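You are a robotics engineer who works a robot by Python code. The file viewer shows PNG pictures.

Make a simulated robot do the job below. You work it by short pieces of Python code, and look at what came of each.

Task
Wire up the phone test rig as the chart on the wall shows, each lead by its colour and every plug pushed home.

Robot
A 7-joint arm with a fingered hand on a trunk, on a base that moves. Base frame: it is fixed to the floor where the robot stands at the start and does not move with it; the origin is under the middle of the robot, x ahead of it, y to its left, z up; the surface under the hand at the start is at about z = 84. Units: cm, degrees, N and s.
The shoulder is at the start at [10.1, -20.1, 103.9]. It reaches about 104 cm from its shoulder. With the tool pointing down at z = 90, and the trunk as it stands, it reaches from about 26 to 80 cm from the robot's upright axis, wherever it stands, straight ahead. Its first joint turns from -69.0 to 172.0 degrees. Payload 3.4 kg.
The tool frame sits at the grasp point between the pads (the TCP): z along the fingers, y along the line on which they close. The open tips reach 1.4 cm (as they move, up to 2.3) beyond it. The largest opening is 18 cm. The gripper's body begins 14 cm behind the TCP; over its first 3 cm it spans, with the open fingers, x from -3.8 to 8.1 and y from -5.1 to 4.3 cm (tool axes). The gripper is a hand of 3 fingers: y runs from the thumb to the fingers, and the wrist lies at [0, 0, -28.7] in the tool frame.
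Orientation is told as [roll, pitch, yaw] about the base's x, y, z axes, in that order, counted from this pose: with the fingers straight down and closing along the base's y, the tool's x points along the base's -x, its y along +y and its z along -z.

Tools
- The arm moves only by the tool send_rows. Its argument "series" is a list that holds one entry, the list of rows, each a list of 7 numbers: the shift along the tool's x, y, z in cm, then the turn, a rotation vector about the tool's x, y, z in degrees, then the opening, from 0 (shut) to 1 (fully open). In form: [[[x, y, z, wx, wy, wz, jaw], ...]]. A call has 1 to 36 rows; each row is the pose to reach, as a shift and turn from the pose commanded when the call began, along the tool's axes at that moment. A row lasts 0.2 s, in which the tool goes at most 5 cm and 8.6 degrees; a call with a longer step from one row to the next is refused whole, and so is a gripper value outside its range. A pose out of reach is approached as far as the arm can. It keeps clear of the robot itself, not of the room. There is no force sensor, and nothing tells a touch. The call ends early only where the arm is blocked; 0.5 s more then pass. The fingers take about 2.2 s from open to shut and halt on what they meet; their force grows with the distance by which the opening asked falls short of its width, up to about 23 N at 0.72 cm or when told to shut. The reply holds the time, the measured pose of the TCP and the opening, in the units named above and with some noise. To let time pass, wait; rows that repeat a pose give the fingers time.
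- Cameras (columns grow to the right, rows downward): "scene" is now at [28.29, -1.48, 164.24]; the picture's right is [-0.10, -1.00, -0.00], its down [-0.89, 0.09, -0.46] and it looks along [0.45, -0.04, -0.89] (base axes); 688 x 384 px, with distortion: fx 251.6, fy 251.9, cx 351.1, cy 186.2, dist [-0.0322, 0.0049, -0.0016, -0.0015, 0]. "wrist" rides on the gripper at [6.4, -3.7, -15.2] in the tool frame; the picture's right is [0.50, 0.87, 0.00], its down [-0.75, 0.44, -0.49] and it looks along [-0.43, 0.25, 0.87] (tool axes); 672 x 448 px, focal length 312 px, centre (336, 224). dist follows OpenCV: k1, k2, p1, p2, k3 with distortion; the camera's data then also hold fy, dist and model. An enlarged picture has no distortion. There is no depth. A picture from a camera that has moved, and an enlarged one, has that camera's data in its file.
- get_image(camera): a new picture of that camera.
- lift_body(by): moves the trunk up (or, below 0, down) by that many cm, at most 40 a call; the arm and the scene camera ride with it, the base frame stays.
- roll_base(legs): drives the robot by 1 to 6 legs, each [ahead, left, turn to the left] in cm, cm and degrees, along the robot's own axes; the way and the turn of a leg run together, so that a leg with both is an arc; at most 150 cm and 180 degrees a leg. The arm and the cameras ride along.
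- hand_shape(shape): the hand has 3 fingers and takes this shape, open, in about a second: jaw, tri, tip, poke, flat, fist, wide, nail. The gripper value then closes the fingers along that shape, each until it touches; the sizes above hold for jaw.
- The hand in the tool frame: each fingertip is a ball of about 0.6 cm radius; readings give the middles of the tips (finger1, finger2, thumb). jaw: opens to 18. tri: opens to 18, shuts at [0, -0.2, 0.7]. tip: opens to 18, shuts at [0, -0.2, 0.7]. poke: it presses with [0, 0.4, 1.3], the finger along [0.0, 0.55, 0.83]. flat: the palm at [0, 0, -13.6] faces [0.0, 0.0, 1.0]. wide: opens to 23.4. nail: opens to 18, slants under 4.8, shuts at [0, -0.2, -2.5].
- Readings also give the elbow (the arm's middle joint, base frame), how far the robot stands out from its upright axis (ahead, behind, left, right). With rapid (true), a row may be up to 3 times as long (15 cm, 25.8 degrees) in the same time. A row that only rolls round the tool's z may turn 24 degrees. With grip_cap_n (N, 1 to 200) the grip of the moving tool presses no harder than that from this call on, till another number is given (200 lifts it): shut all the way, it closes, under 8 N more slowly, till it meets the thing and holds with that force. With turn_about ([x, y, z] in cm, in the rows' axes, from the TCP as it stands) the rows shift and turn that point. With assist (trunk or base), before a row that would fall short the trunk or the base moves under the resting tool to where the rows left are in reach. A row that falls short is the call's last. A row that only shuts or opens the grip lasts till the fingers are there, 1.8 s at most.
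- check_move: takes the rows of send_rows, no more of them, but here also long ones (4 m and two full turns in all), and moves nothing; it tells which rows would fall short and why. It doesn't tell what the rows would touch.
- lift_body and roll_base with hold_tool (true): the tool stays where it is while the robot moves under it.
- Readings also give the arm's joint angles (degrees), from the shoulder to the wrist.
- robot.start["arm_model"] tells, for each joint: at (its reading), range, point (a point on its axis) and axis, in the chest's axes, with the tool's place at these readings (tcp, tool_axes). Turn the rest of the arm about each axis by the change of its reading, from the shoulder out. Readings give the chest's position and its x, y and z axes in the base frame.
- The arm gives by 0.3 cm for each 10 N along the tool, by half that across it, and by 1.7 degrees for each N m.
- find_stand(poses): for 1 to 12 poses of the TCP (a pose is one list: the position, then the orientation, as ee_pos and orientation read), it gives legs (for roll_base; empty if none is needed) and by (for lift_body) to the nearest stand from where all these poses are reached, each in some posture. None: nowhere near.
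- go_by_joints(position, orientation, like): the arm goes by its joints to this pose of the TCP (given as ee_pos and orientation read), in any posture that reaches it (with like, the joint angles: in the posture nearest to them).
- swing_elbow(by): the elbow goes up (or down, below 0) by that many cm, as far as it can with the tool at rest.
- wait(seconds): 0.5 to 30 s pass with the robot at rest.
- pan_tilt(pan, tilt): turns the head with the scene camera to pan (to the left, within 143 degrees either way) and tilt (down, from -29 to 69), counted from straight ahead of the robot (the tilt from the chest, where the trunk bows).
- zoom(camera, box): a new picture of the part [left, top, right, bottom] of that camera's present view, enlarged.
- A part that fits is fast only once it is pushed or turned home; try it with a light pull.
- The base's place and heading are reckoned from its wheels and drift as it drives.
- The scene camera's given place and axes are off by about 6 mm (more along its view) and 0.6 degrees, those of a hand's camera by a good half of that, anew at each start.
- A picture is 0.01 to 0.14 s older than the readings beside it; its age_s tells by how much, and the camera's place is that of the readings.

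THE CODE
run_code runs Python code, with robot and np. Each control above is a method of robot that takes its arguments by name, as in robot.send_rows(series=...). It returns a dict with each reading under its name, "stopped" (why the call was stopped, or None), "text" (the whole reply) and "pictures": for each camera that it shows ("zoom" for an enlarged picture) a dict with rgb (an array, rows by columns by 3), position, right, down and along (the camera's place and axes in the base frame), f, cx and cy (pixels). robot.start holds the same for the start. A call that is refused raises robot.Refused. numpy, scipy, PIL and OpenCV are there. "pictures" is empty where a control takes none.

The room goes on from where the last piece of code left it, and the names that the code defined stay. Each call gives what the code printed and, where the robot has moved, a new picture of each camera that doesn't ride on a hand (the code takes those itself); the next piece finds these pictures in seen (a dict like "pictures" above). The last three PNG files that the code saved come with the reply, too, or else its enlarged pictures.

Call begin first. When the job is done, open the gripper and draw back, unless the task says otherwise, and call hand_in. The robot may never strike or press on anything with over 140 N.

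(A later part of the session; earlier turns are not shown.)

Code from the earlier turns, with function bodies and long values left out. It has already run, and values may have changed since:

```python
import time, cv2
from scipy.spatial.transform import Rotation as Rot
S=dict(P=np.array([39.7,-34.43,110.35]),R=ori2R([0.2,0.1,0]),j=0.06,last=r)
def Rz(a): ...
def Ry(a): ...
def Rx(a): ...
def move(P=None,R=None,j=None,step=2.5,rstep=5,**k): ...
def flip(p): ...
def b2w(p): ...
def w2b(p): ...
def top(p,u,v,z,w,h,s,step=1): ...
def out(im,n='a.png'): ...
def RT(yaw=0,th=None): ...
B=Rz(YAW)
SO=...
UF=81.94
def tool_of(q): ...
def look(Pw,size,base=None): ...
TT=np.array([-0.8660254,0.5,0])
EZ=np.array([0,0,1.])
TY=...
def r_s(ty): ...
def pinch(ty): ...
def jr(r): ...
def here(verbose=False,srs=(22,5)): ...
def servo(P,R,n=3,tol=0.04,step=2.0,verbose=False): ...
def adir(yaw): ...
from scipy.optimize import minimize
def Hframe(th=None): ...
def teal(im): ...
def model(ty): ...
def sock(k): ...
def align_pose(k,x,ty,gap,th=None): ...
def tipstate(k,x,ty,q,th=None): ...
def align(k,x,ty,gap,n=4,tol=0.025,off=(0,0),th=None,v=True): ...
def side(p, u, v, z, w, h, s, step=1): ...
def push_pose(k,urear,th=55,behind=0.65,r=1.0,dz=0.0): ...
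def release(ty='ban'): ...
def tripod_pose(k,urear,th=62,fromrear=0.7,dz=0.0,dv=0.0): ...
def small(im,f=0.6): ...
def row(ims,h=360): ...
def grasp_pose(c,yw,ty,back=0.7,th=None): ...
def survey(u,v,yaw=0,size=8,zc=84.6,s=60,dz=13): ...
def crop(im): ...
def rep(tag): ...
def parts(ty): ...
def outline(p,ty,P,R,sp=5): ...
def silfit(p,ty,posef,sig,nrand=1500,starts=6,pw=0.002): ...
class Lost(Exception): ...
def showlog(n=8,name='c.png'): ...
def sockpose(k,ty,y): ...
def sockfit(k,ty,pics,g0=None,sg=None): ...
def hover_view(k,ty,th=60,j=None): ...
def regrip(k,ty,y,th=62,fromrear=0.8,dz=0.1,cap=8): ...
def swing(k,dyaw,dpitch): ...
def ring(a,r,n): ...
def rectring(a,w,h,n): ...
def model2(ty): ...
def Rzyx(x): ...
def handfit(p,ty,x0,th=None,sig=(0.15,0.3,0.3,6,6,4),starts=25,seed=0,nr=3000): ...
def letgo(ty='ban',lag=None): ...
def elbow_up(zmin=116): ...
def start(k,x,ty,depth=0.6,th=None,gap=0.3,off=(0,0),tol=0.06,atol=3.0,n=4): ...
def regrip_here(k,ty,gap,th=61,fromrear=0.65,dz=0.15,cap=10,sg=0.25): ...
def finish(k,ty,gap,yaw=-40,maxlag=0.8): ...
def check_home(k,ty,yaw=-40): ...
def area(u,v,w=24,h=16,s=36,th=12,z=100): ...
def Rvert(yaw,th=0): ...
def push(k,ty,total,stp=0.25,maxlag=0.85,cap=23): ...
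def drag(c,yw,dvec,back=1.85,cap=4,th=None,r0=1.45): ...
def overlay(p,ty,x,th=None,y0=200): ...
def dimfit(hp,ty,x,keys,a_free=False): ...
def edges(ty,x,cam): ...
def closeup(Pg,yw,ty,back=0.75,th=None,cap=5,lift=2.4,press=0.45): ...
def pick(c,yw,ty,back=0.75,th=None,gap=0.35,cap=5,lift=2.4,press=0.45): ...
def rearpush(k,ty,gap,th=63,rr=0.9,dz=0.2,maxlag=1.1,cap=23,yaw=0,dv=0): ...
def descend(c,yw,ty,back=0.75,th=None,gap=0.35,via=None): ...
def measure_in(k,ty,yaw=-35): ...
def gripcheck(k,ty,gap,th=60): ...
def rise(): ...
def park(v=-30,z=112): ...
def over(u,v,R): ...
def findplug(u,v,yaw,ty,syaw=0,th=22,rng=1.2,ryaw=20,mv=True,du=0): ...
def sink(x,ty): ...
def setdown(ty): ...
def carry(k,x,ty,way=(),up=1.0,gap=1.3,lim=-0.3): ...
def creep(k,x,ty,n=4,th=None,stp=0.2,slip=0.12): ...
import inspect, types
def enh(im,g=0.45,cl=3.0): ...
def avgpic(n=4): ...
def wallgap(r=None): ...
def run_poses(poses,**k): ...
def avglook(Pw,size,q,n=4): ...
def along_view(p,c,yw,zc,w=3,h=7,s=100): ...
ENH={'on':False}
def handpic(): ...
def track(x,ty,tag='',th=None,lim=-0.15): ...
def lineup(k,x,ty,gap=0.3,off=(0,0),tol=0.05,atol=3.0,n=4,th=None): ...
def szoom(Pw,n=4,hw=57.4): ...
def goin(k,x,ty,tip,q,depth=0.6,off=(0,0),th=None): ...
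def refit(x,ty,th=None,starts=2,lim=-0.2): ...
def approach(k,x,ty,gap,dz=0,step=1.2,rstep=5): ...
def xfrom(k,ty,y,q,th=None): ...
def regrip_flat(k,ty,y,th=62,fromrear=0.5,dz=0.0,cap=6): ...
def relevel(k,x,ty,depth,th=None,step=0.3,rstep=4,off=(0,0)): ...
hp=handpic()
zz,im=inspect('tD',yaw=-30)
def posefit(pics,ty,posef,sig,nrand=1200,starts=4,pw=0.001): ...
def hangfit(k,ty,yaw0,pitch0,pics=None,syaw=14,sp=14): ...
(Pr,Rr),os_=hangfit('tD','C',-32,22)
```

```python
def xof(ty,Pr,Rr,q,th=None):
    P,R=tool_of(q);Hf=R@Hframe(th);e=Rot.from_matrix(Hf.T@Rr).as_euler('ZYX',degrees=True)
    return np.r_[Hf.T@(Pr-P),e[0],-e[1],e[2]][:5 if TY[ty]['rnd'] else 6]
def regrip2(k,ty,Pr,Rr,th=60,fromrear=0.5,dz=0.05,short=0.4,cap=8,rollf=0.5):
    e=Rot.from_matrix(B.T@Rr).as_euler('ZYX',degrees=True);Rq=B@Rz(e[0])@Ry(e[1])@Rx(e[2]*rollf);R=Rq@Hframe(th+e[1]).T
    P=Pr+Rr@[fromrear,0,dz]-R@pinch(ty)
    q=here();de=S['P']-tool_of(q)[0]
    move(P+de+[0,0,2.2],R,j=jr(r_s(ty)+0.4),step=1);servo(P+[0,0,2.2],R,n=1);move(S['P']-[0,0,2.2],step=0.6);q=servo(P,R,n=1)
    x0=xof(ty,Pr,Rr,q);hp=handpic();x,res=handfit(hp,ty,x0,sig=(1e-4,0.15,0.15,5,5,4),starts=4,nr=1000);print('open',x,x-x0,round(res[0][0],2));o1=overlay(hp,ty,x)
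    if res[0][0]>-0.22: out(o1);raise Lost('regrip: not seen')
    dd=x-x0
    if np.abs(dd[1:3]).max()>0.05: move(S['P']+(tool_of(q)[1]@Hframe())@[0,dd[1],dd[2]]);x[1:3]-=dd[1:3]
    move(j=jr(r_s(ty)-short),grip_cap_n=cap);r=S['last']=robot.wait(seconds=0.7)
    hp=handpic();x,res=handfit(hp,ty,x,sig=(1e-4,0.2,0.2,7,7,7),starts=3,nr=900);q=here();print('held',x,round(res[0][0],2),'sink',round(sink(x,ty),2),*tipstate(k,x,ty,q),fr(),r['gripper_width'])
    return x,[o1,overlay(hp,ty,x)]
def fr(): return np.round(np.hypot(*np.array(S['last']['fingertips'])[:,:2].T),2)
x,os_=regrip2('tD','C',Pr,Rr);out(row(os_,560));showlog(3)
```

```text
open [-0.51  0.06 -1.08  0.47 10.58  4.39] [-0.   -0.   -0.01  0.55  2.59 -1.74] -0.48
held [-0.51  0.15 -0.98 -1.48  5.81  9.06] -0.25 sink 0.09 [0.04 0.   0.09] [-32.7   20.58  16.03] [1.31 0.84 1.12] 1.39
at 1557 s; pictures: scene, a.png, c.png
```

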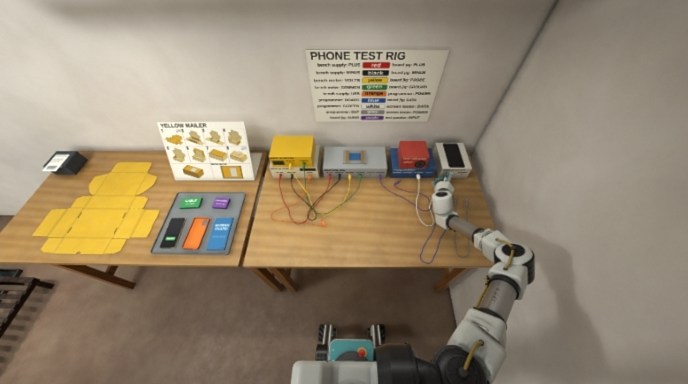

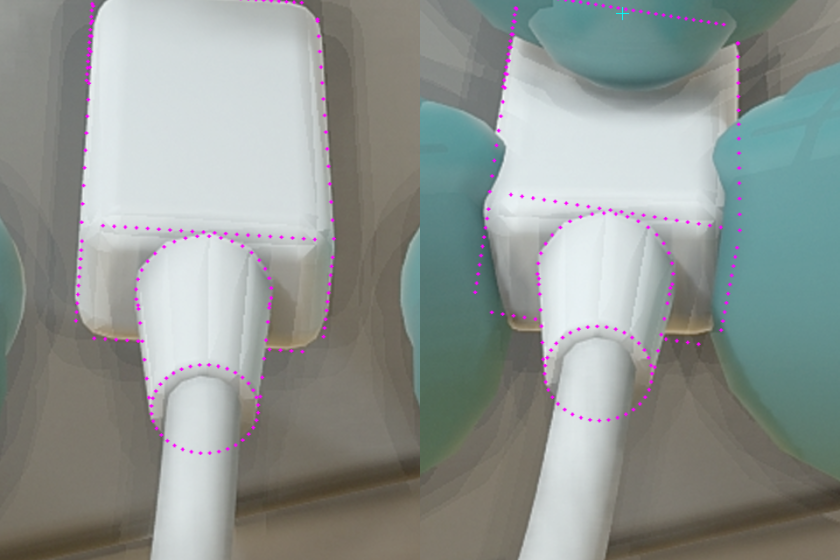

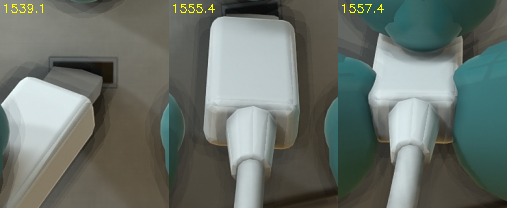

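```python
x[5]=0.5;x,hp,f_=refit(x,'C');q=here();print(x,f_,*tipstate('tD',x,'C',q))
relevel('tD',x,'C',-0.05,rstep=5);x,hp,f_=refit(x,'C');q=here();tip,ang=tipstate('tD',x,'C',q);print(tip,ang,x,f_,fr());o1=overlay(hp,'C',x)
if np.abs(ang).max()>2 or np.abs(tip[1:]).max()>0.05:
    relevel('tD',x,'C',-0.05);x,hp,f_=refit(x,'C');q=here();tip,ang=tipstate('tD',x,'C',q);print(tip,ang,x,f_,fr())
out(row([o1,overlay(hp,'C',x)],560));print(wallgap())
```

```text
[-0.51  0.14 -0.99 -1.91  4.46 -0.21] -0.29537016202953925 [ 0.05 -0.03  0.  ] [-32.98  19.19   6.82]
[ 0.21  0.02 -0.2 ] [ 4.47 -1.16  1.66] [-0.51  0.09 -1.1   2.44  2.44  0.99] -0.2339866259456257 [1.22 0.89 1.12]
[-0.17  0.04 -0.17] [-2.87 -1.39 -1.74] [-0.51  0.07 -1.05 -0.25  1.7  -0.48] -0.26606891005246297 [1.36 0.62 1.19]
16.246432947664545
at 1562 s; pictures: scene, a.png
```

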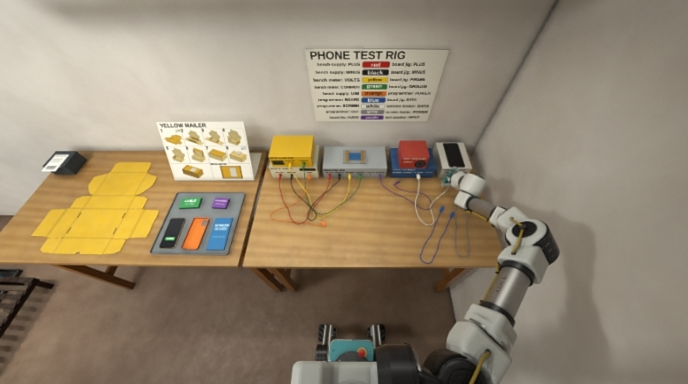

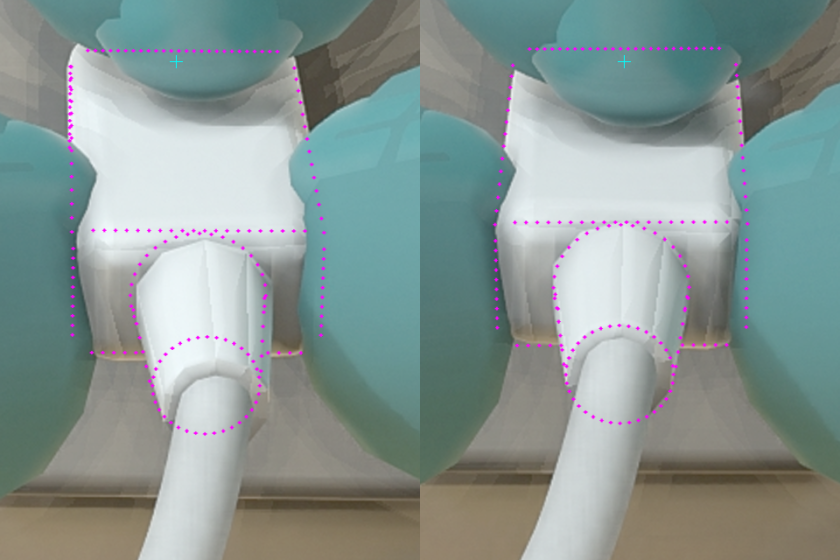

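```python
x,hp,tip,q=lineup('tD',x,'C',gap=0.15,n=2,atol=2.0,tol=0.04);o1=overlay(hp,'C',x)
x,d,o2=goin('tD',x,'C',tip,q,depth=0.42);print(fr())
out(row([o1,o2],560));showlog(5)
```

```text
al 1561.7 [-0.18  0.01 -0.12] [-3.41 -0.67 -4.14] [ 0.07 -1.04 -0.81  2.4  -2.85] -0.27
al 1563.5 [-0.13 -0.21 -0.08] [-1.07 -0.19  0.55] [ 0.09 -1.05 -1.86  2.4  -2.27] -0.28
al 1565.0 [-0.18  0.09  0.13] [-1.17  1.19  1.35] [ 0.08 -1.06 -1.96  3.81 -1.45] -0.29
 d -0.06 tip [0.08 0.07] ang [-1.24  0.99  1.59] x [ 0.08 -1.06 -1.99  3.59 -1.24] -0.28
 d 0.29 tip [ 0.03 -0.04] ang [-0.66  2.17 -0.43] x [ 0.09 -1.23 -1.33  4.78 -3.29] lag [ 0.21 -0.02 -0.1 ] -0.19 1.3
[1.31 0.43 1.24]
at 1567 s; pictures: scene, a.png, c.png
```

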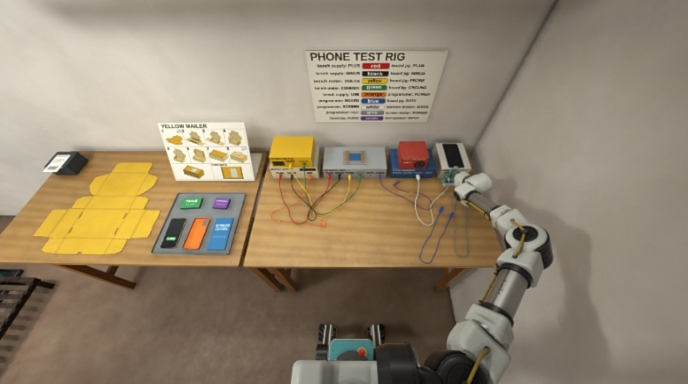

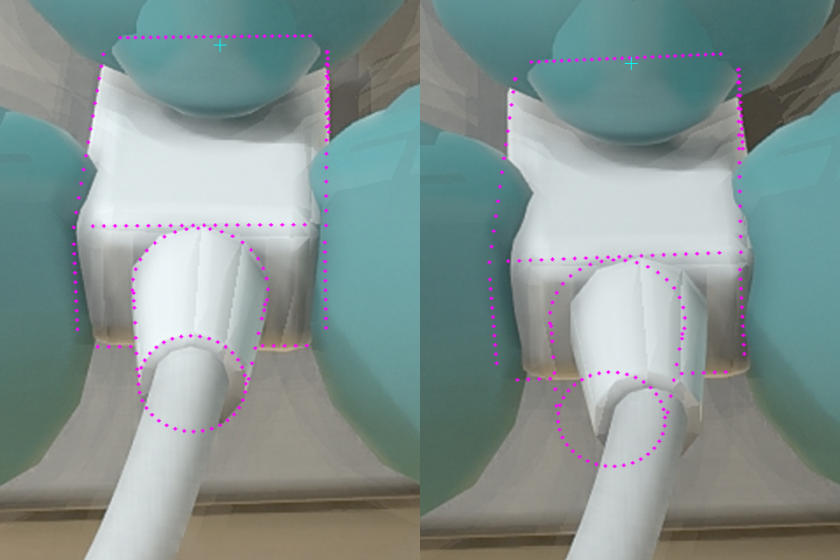

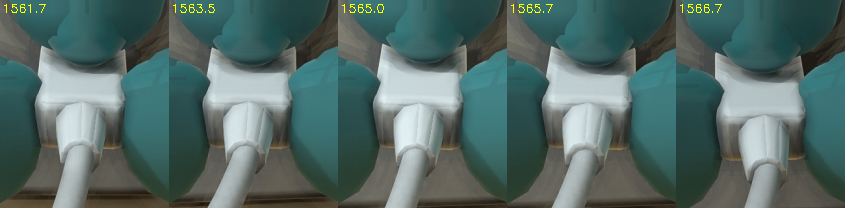

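```python
hp=avgpic(3);q=here();ims=[]
for da in (0,-0.15,-0.3):
    x0=x.copy();x0[0]+=da;x0[1]=0;x0[2]-=da*0.3;x0[3]=3;x2,res=handfit(hp,'C',x0,sig=(1e-4,0.15,0.15,5,5,3),starts=4,nr=1000);print(x2,round(res[0][0],3),*tipstate('tD',x2,'C',q));ims.append(overlay(hp,'C',x2))
z=szoom(sock('tD'),hw=14);out(row(ims[:2]+[enh(z['rgb'],0.8,1.2)],480))
```

```text
[-0.51 -0.02 -1.23  2.72  5.35 -1.22] -0.284 [ 0.27  0.14 -0.  ] [3.35 2.95 1.82]
[-0.66 -0.02 -1.18  2.29  4.1  -0.34] -0.286 [ 0.13  0.12 -0.02] [2.98 1.67 2.68]
[-0.81 -0.02 -1.12  2.4   3.91 -0.03] -0.286 [-0.02  0.12  0.05] [3.1  1.5  2.99]
at 1567 s; pictures: a.png
```

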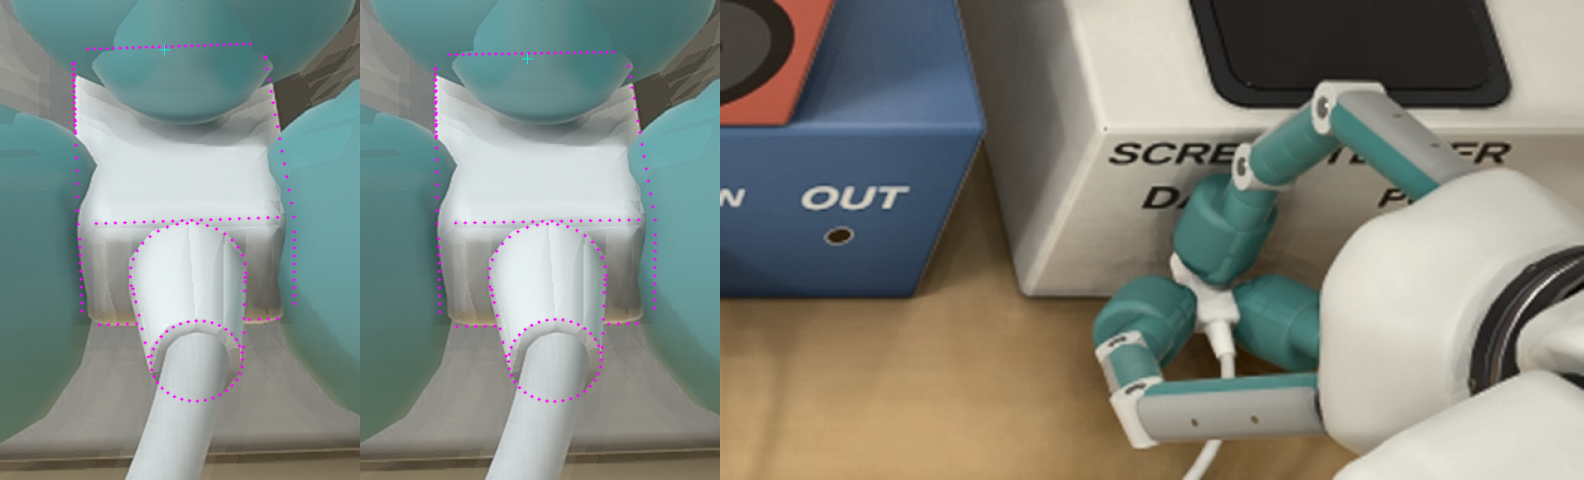

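```python
x=np.array([-0.66,-0.02,-1.18,2.29,4.1,-0.34])
def state(k,x,ty,free=True,th=None):
    hp=handpic();q=here();best=None
    for da in ((0,-0.15) if free else (0,)):
        x0=x.copy();x0[0]+=da;x0[2]-=da*0.3;x2,res=handfit(hp,ty,x0,th,sig=(1e-4,0.12,0.12,5,5,3),starts=3,nr=600)
        if best is None or res[0][0]<best[0]-0.006: best=(res[0][0],x2)
    x=best[1];tip,ang=tipstate(k,x,ty,q,th);print(S['last']['clock'],'tip',tip,'ang',ang,'x',x,round(best[0],2),'cmd-true',w2b(S['P']-tool_of(q)[0]),fr());return x,tip,ang,overlay(hp,ty,x,th)
x,tip,ang,o0=state('tD',x,'C',False)
move(S['P']+b2w([0,-0.15,0]));x,tip,ang,o1=state('tD',x,'C')
move(S['P']+b2w([0.15,0,0]));x,tip,ang,o2=state('tD',x,'C')
out(row([o0,o1,o2],560))
```

```text
1566.7 tip [ 0.13  0.12 -0.01] ang [3.01 1.72 3.  ] x [-0.66 -0.02 -1.18  2.32  4.15 -0.02] -0.29 cmd-true [ 0.15  0.34 -0.04] [1.31 0.43 1.24]
1567.6 tip [0.13 0.14 0.  ] ang [4.21 1.31 2.81] x [-0.66 -0.   -1.18  3.44  3.6  -0.25] -0.28 cmd-true [ 0.14  0.25 -0.07] [1.23 0.43 1.24]
1568.3 tip [ 0.21  0.12 -0.01] ang [4.28 0.6  0.67] x [-0.66 -0.03 -1.2   3.5   2.94 -2.37] -0.27 cmd-true [ 0.21  0.24 -0.13] [1.37 0.43 1.24]
at 1568 s; pictures: scene, a.png
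```

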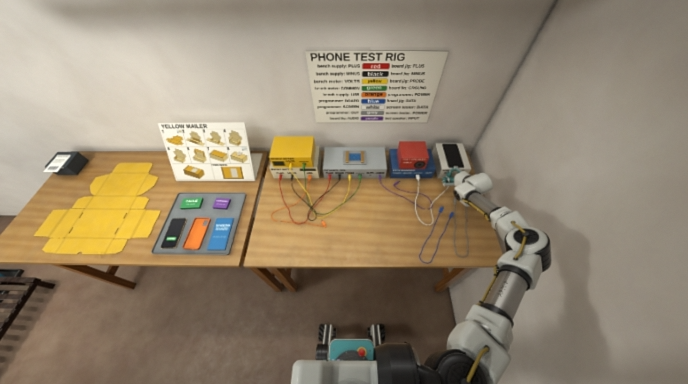

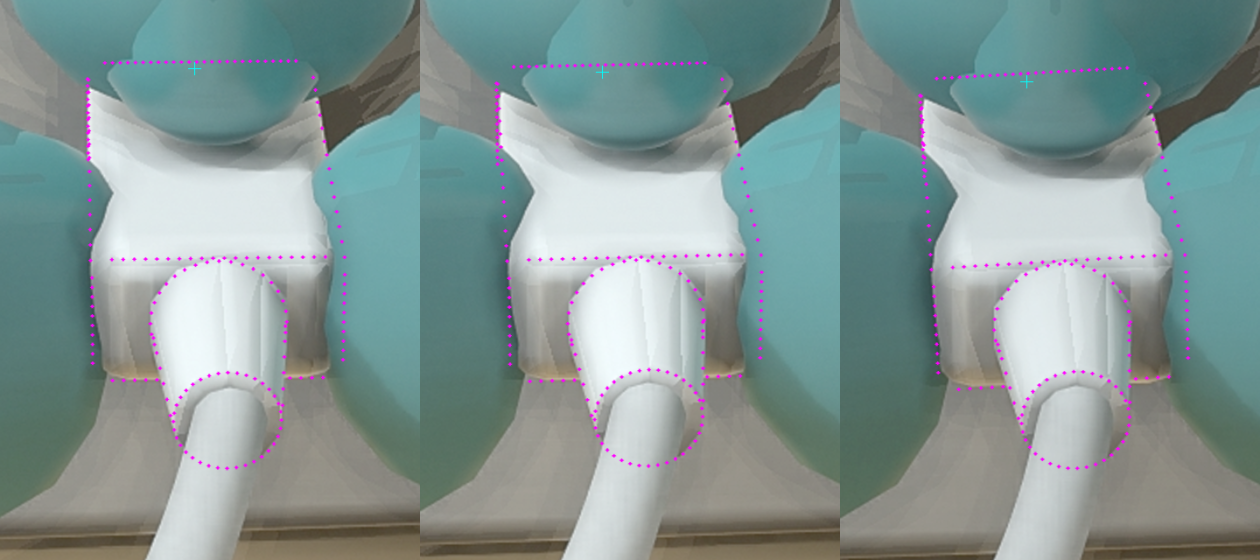

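```python
move(S['P']+b2w([-0.5,0,0]),step=0.3);x,tip,ang,o0=state('tD',x,'C')
for i in range(3):
    if np.abs(ang).max()>1.8: relevel('tD',x,'C',-0.15,off=(-0.01,0))
    else: move(S['P']+b2w([-0.12,-0.01,0]-tip))
    x,tip,ang,o1=state('tD',x,'C',False)
    if np.abs(ang).max()<2.2 and np.abs(tip[1:]-[-0.01,0]).max()<0.04: break
out(row([o0,o1],560))
```

```text
1569.2 tip [-0.01  0.06  0.04] ang [ 0.81 -0.93  3.06] x [-0.66  0.08 -1.06 -0.08  1.43  0.17] -0.25 cmd-true [-0.05  0.21 -0.12] [1.33 0.59 1.09]
1570.7 tip [-0.16 -0.1   0.02] ang [-1.18  0.74 -0.65] x [-0.66  0.09 -1.03 -1.05  2.24 -0.61] -0.26 cmd-true [-0.05  0.24 -0.07] [1.33 0.53 1.1 ]
1571.4 tip [-0.11 -0.07  0.04] ang [-2.33  1.39 -0.17] x [-0.66  0.1  -1.03 -2.24  2.82 -0.07] -0.27 cmd-true [-0.06  0.24 -0.08] [1.33 0.53 1.22]
1572.1 tip [-0.15 -0.04  0.06] ang [ 0.17  2.59 -0.68] x [-0.66  0.09 -1.06 -2.24  5.27 -0.72] -0.29 cmd-true [-0.07  0.27 -0.02] [1.33 0.53 1.22]
at 1572 s; pictures: scene, a.png
```

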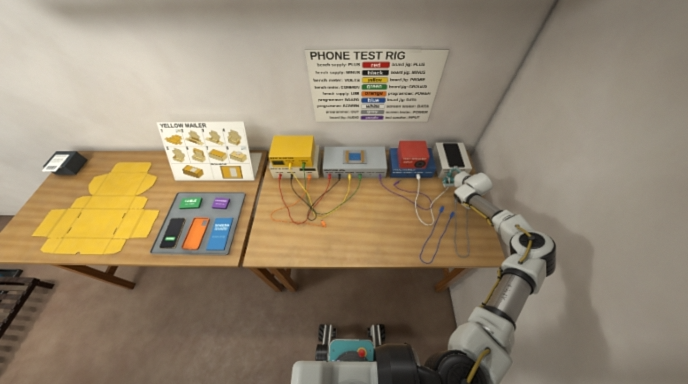

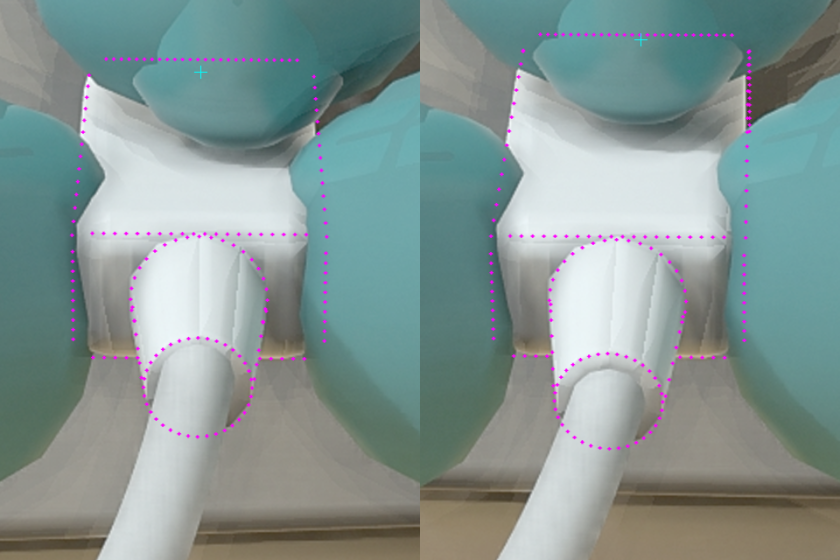

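```python
x[0]=-0.57;x[2]-=0.03;ims=[]
for dv in ([0.12,0.0,-0.06],[0.15,0,0],[0.17,0,0],[0.17,0,0]):
    move(S['P']+b2w(dv));x,tip,ang,o1=state('tD',x,'C',False);ims.append(o1)
    if abs(ang[0])>4 or abs(tip[1])>0.12: break
out(row(ims,480))
```

```text
1572.6 tip [-0.05  0.04  0.06] ang [ 1.35  3.63 -2.6 ] x [-0.57  0.08 -1.11 -1.08  6.39 -2.71] -0.27 cmd-true [ 0.04  0.26 -0.07] [1.33 0.53 1.22]
1573.4 tip [0.05 0.01 0.05] ang [ 1.96  5.06 -3.02] x [-0.57  0.04 -1.2  -0.45  7.79 -3.18] -0.27 cmd-true [ 0.08  0.28 -0.08] [1.23 0.52 1.28]
1574.2 tip [0.19 0.04 0.05] ang [ 3.96  5.17 -2.65] x [-0.57  0.02 -1.24  1.56  7.94 -2.86] -0.26 cmd-true [ 0.1   0.34 -0.11] [1.23 0.47 1.28]
1575.0 tip [ 0.26 -0.11  0.11] ang [ 2.73  7.17 -3.96] x [-0.57 -0.06 -1.28  0.39  9.96 -4.16] -0.23 cmd-true [ 0.19  0.35 -0.1 ] [1.32 0.47 1.28]
at 1575 s; pictures: scene, a.png
```

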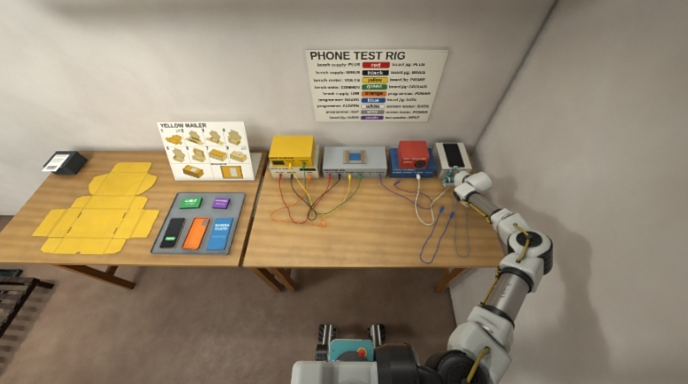

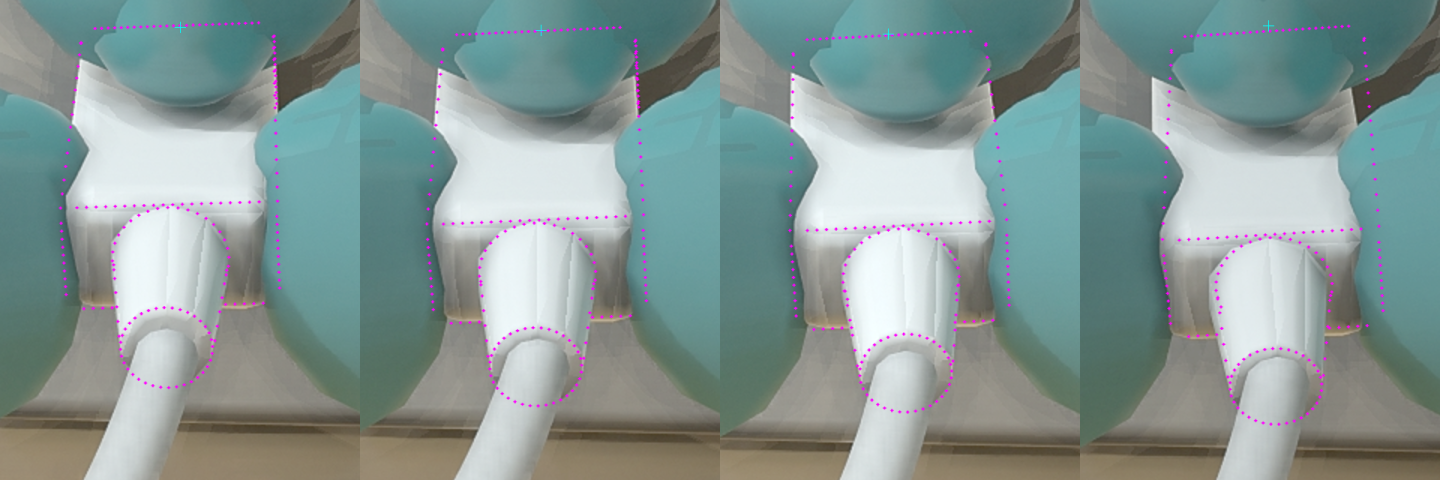

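```python
x=np.array([-0.72,-0.03,-1.22,3,7.5,-3.]);x,tip,ang,o0=state('tD',x,'C',False)
move(S['P']+b2w([0.0,np.radians(ang[0])*2.9,np.radians(ang[1])*2.9]));x,tip,ang,o1=state('tD',x,'C',False)
move(S['P']+b2w([0.12,np.radians(ang[0])*2.5,np.radians(ang[1])*2.5]));x,tip,ang,o2=state('tD',x,'C',False)
out(row([o0,o1,o2],560))
```

```text
1575.0 tip [0.12 0.04 0.03] ang [ 4.97  4.96 -0.63] x [-0.72 -0.02 -1.25  2.64  7.74 -0.94] -0.28 cmd-true [ 0.19  0.35 -0.1 ] [1.32 0.47 1.28]
1575.7 tip [0.15 0.03 0.01] ang [-0.18  0.61  0.46] x [-0.72  0.04 -1.11 -2.55  3.48  0.49] -0.25 cmd-true [0.18 0.39 0.07] [1.24 0.51 1.17]
1576.2 tip [ 0.17  0.03 -0.02] ang [ 0.35 -0.87  0.23] x [-0.72  0.04 -1.09 -2.01  2.03  0.24] -0.26 cmd-true [0.28 0.4  0.06] [1.24 0.46 1.17]
at 1576 s; pictures: scene, a.png
```

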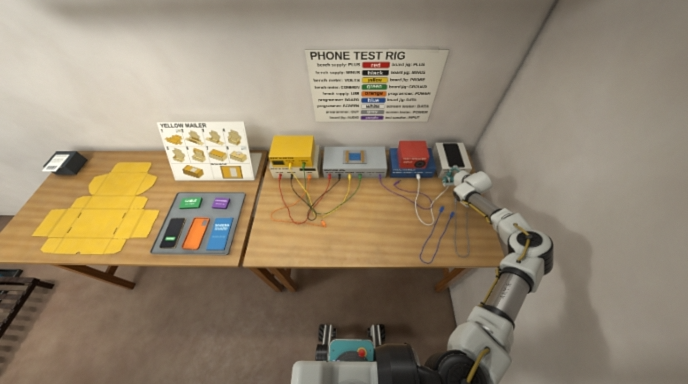

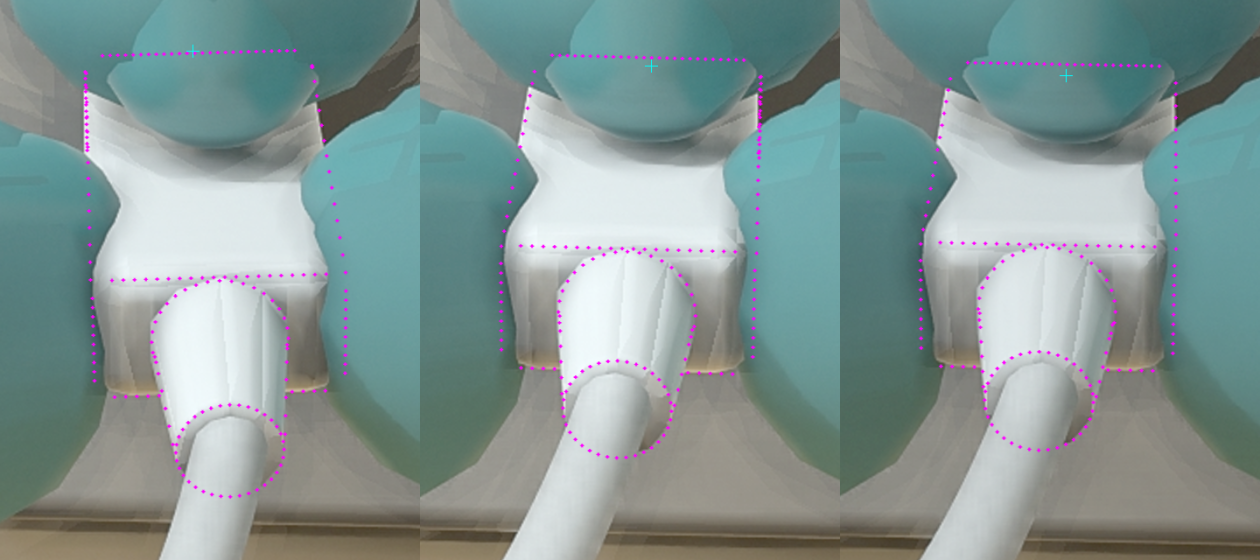

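```python
ims=[]
for i in range(3):
    move(S['P']+b2w([0.18,np.clip(np.radians(ang[0])*2.3,-.15,.15),np.clip(np.radians(ang[1])*2.3+0.04,-.15,.15)]));x,tip,ang,o2=state('tD',x,'C',True);ims.append(o2)
    if w2b(S['P']-tool_of(here())[0])[0]>0.5 or tip[0]>0.5: break
out(row(ims,560))
```

```text
1576.8 tip [0.32 0.04 0.  ] ang [1.41 0.65 0.37] x [-0.72  0.02 -1.14 -0.97  3.6   0.28] -0.26 cmd-true [0.31 0.45 0.07] [1.21 0.37 1.17]
1577.3 tip [ 0.39  0.07 -0.03] ang [ 2.46 -0.77  0.26] x [-0.72 -0.02 -1.18  0.09  2.19  0.15] -0.25 cmd-true [0.42 0.49 0.06] [1.21 0.37 1.17]
1577.9 tip [ 0.5   0.12 -0.11] ang [ 3.49  0.29 -0.12] x [-0.72 -0.08 -1.3   1.21  3.34 -0.29] -0.24 cmd-true [0.48 0.55 0.08] [1.23 0.34 1.24]
at 1578 s; pictures: scene, a.png
```

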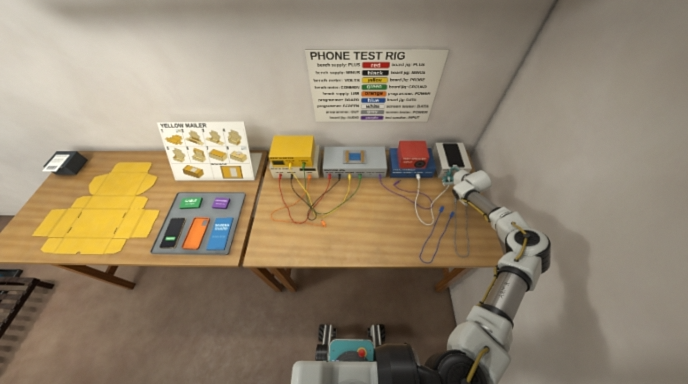

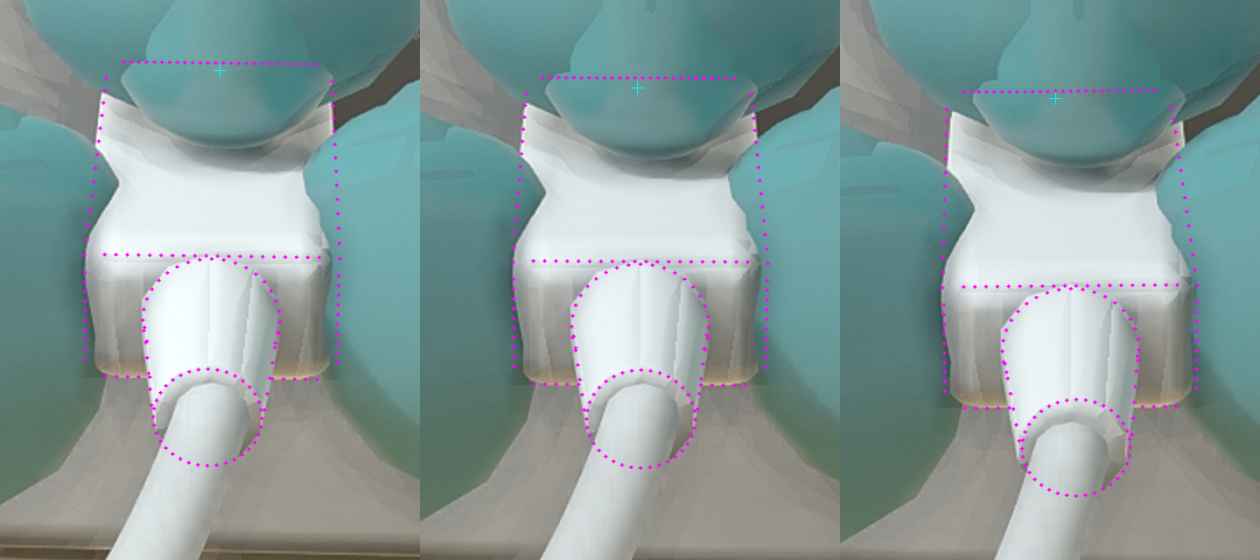

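```python
move(S['P']+b2w([-0.3,-0.1,-0.05]));move(j=jr(r_s('C')+0.25),grip_cap_n=5);S['last']=robot.wait(seconds=0.5);hp=handpic()
move(S['P']+b2w([-0.7,0,1.5]),step=0.5);move(S['P']+b2w([-1,0,3]),step=1.2)
zz,im=inspect('tD',yaw=-30);out(row([hp['rgb'][:,130:540],flip(zz)['rgb'],im],448))
```

```text
at 1585 s; pictures: scene, a.png
```

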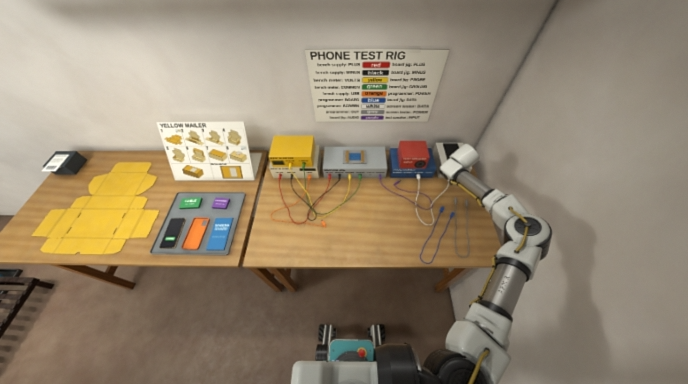

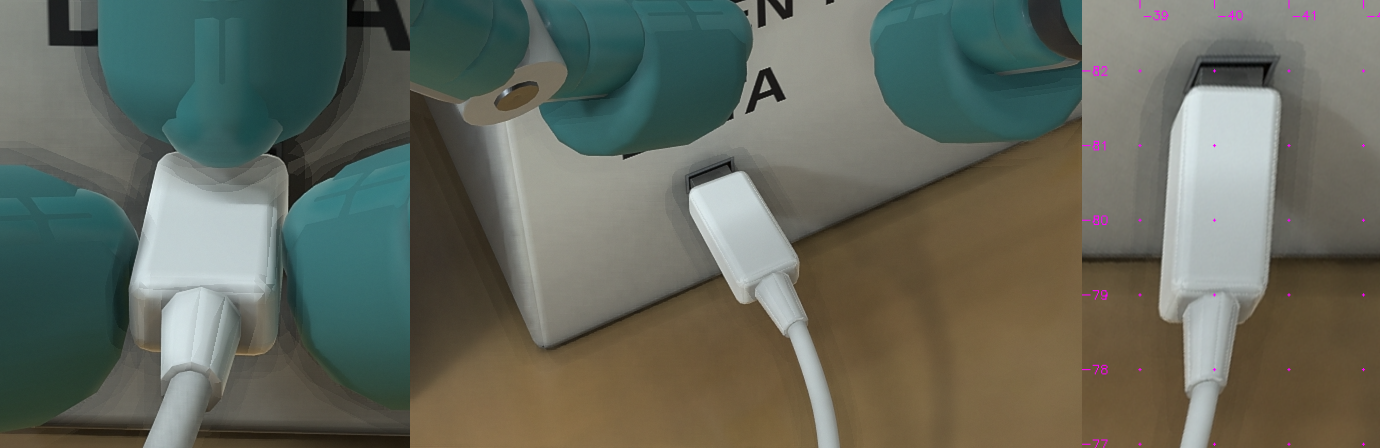

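```python
z2,q=hover_view('tD','C');y,os_=sockfit('tD','C',[flip(zz),z2])
def rearpush(k,ty,gap,th=63,rr=0.9,dz=0.2,maxlag=1.1,cap=23,yaw=0,dv=0,zlift=0.0):
    R=RT(yaw,th);pp=b2w([UF-gap-2.6-0.85,SO[k][0]+dv,SO[k][1]+dz]);P=pp-R@(0.7*EZ-0.5*rr*TT)
    if w2b(S['P'])[2]>SO[k][1]+2:
        e=S['P']-tool_of(here())[0];move(P+e+[0,0,2],R,j=jr(1.5),step=1,rstep=7);servo(P+[0,0,2],R,n=1);move(S['P']-[0,0,2],step=0.6)
    else: q=here();Pm,Rm=tool_of(q);move(S['P']+P-Pm,R@Rm.T@S['R'],step=0.3,rstep=3)
    servo(P,R,n=1);handpic()
    r=move(j=jr(rr),grip_cap_n=cap);r=S['last']=robot.wait(seconds=0.5);handpic();print(r['fingertips'],r['gripper_width'])
    q=here();P0=tool_of(q)[0];C0=S['P'].copy();L=[];tot=0.25+gap-w2b(P0-P)[0];d=np.zeros(3);dl=0
    for i in range(12):
        r=move(S['P']+b2w([0.22,np.clip(-dv*min(1,(i+1)/3)-d[1],-.06,.06),np.clip(zlift*min(1,(i+1)/3)-d[2],-.08,.08)]),step=0.3);q=here();d=w2b(tool_of(q)[0]-P0);lag=w2b(S['P']-C0)-d;handpic();L.append((float(round(d[0],2)),float(round(lag[0],2))))
        if lag[0]>maxlag or d[0]>tot+0.7 or (d[0]>tot+0.3 and lag[0]>0.6) or (d[0]>tot and lag[0]>0.8 and d[0]-dl<0.07) or not S['ok']: break
        dl=d[0]
    print('rearpush tot',round(tot,2),L,d[1:],r['fingertips'])
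    move(S['P']-b2w([lag[0]*0.9,lag[1]*0.7,lag[2]*0.7]),step=0.4);move(j=jr(1.6));move(S['P']+b2w([-0.3,0,1.5]),step=0.5);move(S['P']+b2w([-1,0,3]),step=1.2)
Pr,Rr=sockpose('tD','C',y);rel=w2b(Pr+Rr@[-0.5,0,0]-sock('tD'));print(rel)
rearpush('tD','C',y[0],dv=rel[1]*0.6,dz=0.2+rel[2]*0.6,zlift=-rel[2]*0.6);g,o=check_home('tD','C',-30);out(o);showlog(10)
```

```text
in socket: gap,yaw,pitch [ 0.36 -3.56  4.25] -0.493
[-3.44  0.21 -0.26]
[[0.81, 0.51, 0.72], [-0.8, 0.41, 0.65], [0.02, -1.03, 0.71]] 0.57
rearpush tot 0.66 [(0.17, 0.05), (0.33, 0.11), (0.39, 0.27), (0.46, 0.42), (0.51, 0.59), (0.84, 0.48), (0.92, 0.62), (1.0, 0.76)] [-0.15  0.28] [[0.86, 0.49, 0.8], [-0.8, 0.41, 0.65], [0.03, -1.17, 0.8]]
tD gap -0.01 0.59
at 1610 s; pictures: scene, a.png, c.png
```

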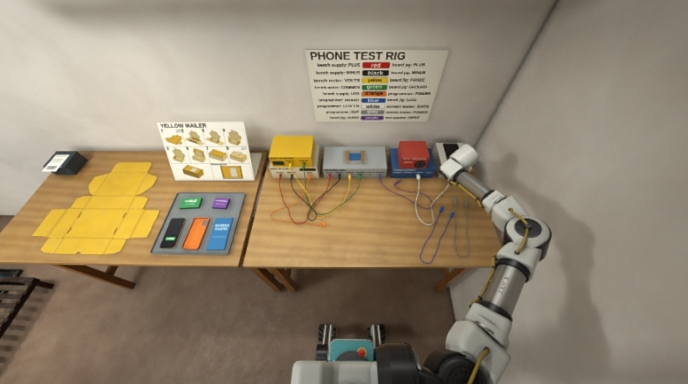

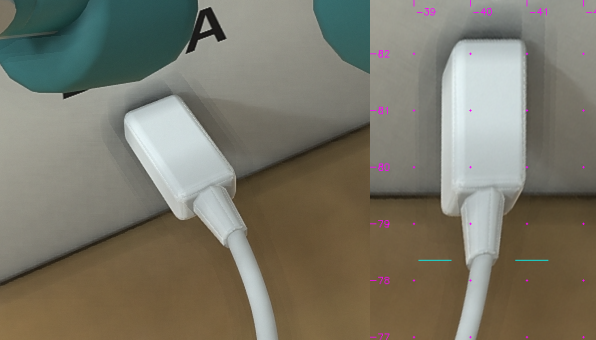

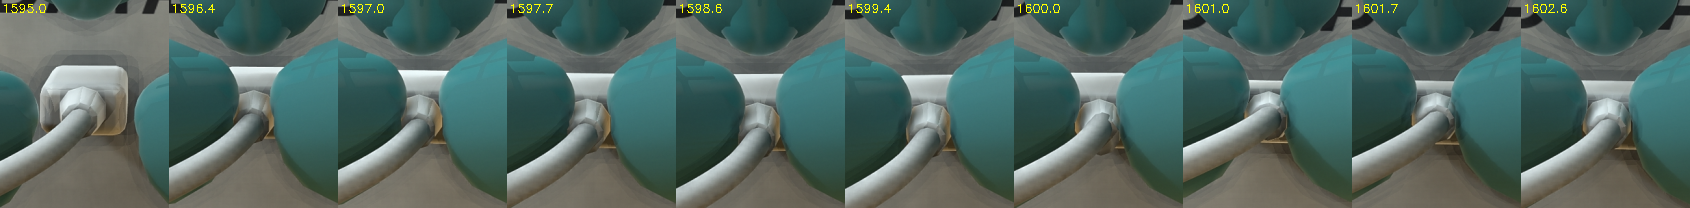

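```python
move(b2w([74,-39,97]),RT(-15,30),step=2.5,rstep=6);move(b2w([73,-15,97]),RT(-15,28),step=3.5,rstep=6);S['last']=robot.wait(seconds=0.5);elbow_up(120);print(wallgap())
q=here();z=avglook(b2w([75,-15,84.5]),16,q,2);out(top(z,75,-15,84.5,24,15,45,2))
c,yw,o=findplug(78,-15.3,-52,'jack',mv=False,rng=1.0,ryaw=15)
```

```text
20.236488828783244
plug [ 78.63 -14.27] -54.0 -0.452
at 1613 s; pictures: scene, a.png
```

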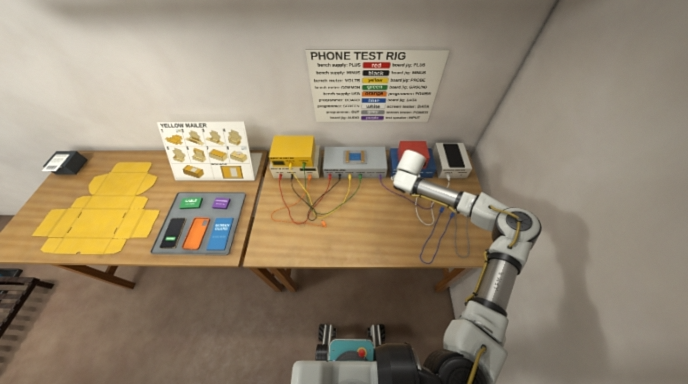

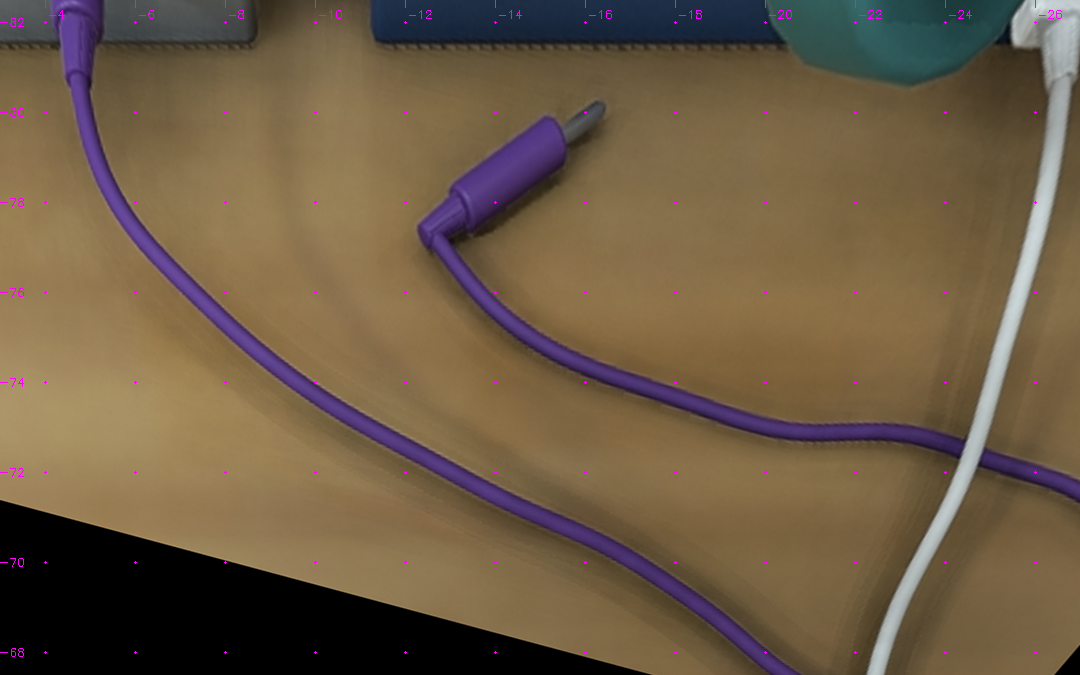

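```python
def slide(c,yw,ty,dvec,dyaw=0,th=32,back=0.7,cap=3):
    R=RT(yw,th);pp=b2w([c[0],c[1],84.67])-back*adir(yw);Pg=pp-R@pinch(ty)
    move(Pg+[0,0,6],R,j=jr(r_s(ty)+0.35),rstep=7);move(Pg+[0,0,1.6],step=1.5);servo(Pg+[0,0,1.6],R,n=1);move(S['P']-[0,0,1.65],step=0.6);handpic()
    move(j=jr(r_s(ty)-0.25),grip_cap_n=cap);r=S['last']=robot.wait(seconds=0.7);handpic();print(fr(),r['gripper_width'])
    move(S['P']+[0,0,0.15]);Q=Rz(dyaw);pc=S['P']+S['R']@pinch(ty);move(pc+b2w([*dvec,0])+Q@(S['P']-pc),Q@S['R'],step=0.5,rstep=3);handpic();move(j=jr(r_s(ty)+0.5));move(S['P']+[0,0,4],step=1)
slide(c,yw,'jack',(-1.0,-2.8),dyaw=14)
move(b2w([73,-15,96]),RT(-15,28),step=3,rstep=6);S['last']=robot.wait(seconds=0.5)
q=here();z=avglook(b2w([75,-16,84.5]),14,q,2);out(top(z,75,-16,84.5,22,13,45,2));showlog(3)
```

```text
[1.08 0.69 0.88] 0.94
at 1629 s; pictures: scene, a.png, c.png
```

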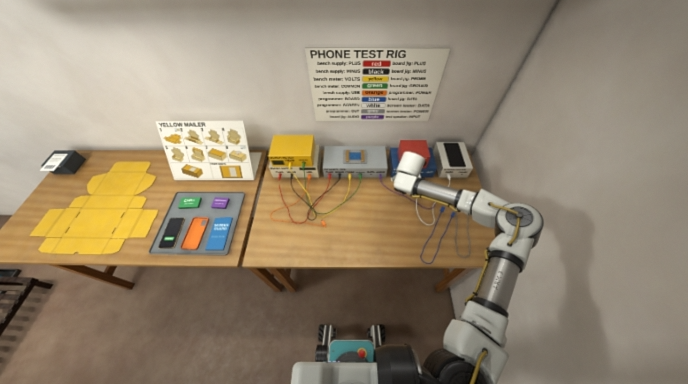

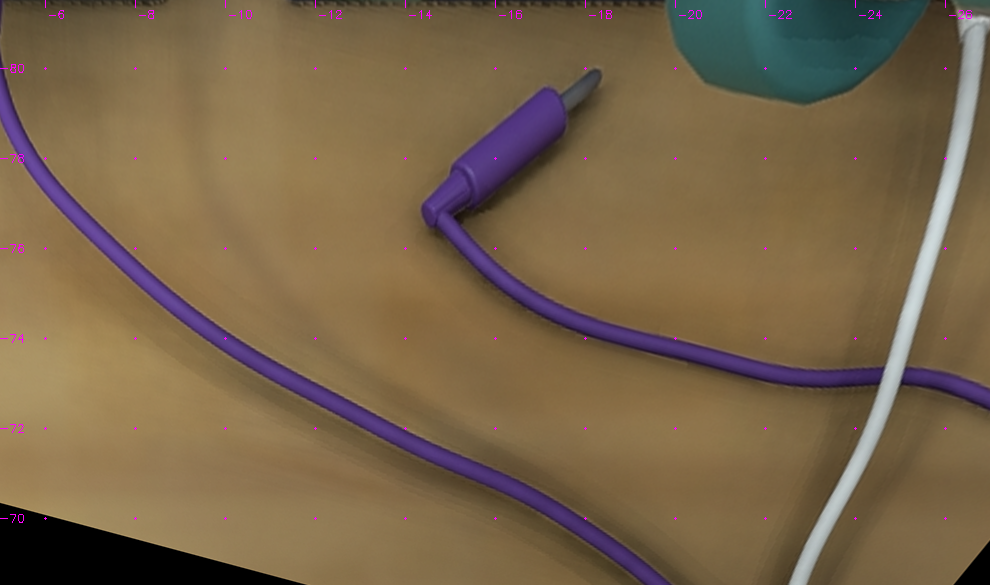

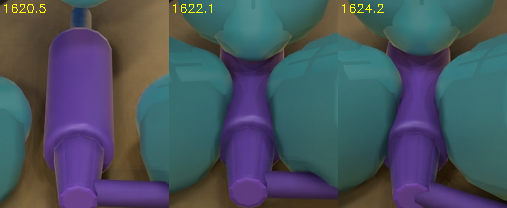

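```python
ENH['on']=True
c,yw,o=findplug(78.3,-16.2,-49,'jack',mv=False,rng=0.7,ryaw=8)
x,o2=pick(c,yw,'jack',cap=2.5,lift=2.4);print(sink(x,'jack'))
zc=w2b(S['P'])[2]
for w_,yw_ in (((72,-16.5,zc),-25),((64,-16,zc),0),((63.5,-14.5,86.8),15)):
    move(b2w(w_),RT(yw_),step=1.3,rstep=5);x=track(x,'jack',str(w_))
move(b2w([65.5,-13.8,85.75]),RT(15),step=0.6);move(j=jr(r_s('jack')+0.5));move(S['P']+[0,0,4],step=1.2)
move(b2w([70,-16,98]),RT(0,25),step=3,rstep=6);S['last']=robot.wait(seconds=0.5)
q=here();z=avglook(b2w([68,-16,84.5]),18,q,2);out(top(z,69,-16,84.5,26,17,38,2));showlog(6)
```

```text
plug [ 78.21 -16.28] -50.3 -0.449
open [-0.    0.03  0.03 -0.22 -0.18] -0.485
closed [-0.04  0.   -0.13] [[0.89, 0.55, 0.72], [-0.68, 0.42, 0.6], [0.02, -1.09, 0.64]] 1.08
lifted 1643.9 x [-0.42  0.02 -1.23 -2.45 -7.51] -0.234 [[0.89, 0.55, 0.72], [-0.61, 0.38, 0.57], [-0.05, -1.03, 0.84]] 0.68
-0.36957110037205343
(72, -16.5, np.float64(87.83975257653628)) 1646.3 [ 0.03 -1.23 -2.59 -7.6 ] -0.241 sink -0.36 0.68
(64, -16, np.float64(87.83975257653628)) 1648.2 [ 0.03 -1.23 -2.01 -7.52] -0.225 sink -0.37 0.68
(63.5, -14.5, 86.8) 1649.4 [ 0.02 -1.23 -1.59 -7.39] -0.224 sink -0.36 0.67
at 1655 s; pictures: scene, a.png, c.png
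```

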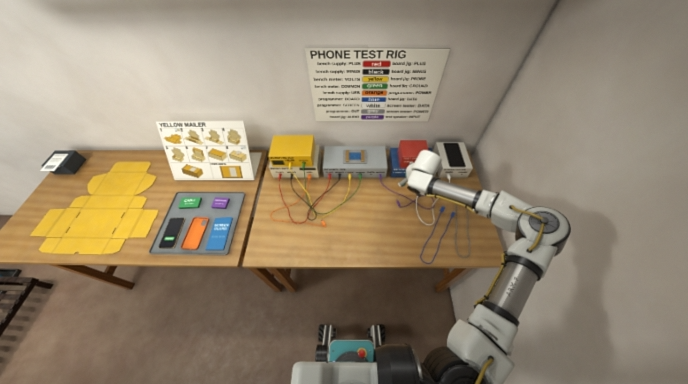

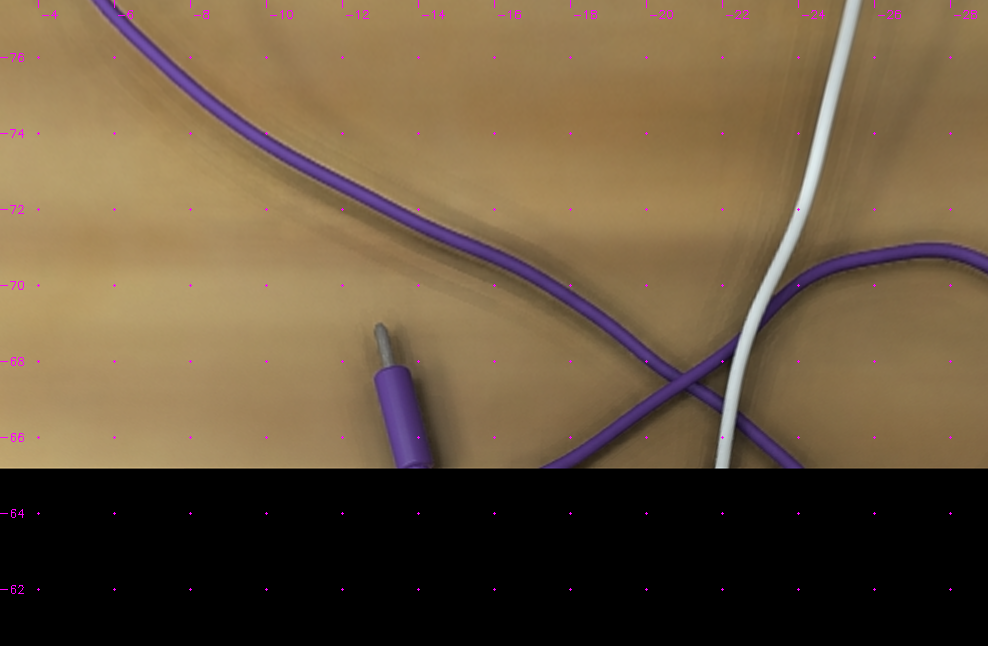

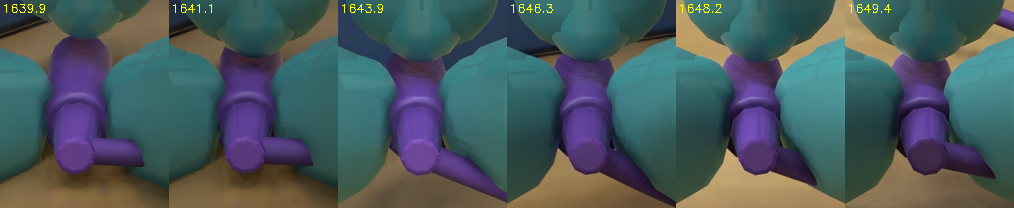

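```python
c,yw,o=findplug(63,-34.2,-30,'A',syaw=-20);print(wallgap())
q=here();z=avglook(b2w([62.5,-36,84.5]),12,q,2);out(row([o,top(z,63,-36,84.5,16,12,40,2)],480))
```

```text
plug [ 63.07 -34.25] -31.1 -0.437
9.636488828783243
at 1661 s; pictures: scene, a.png
```

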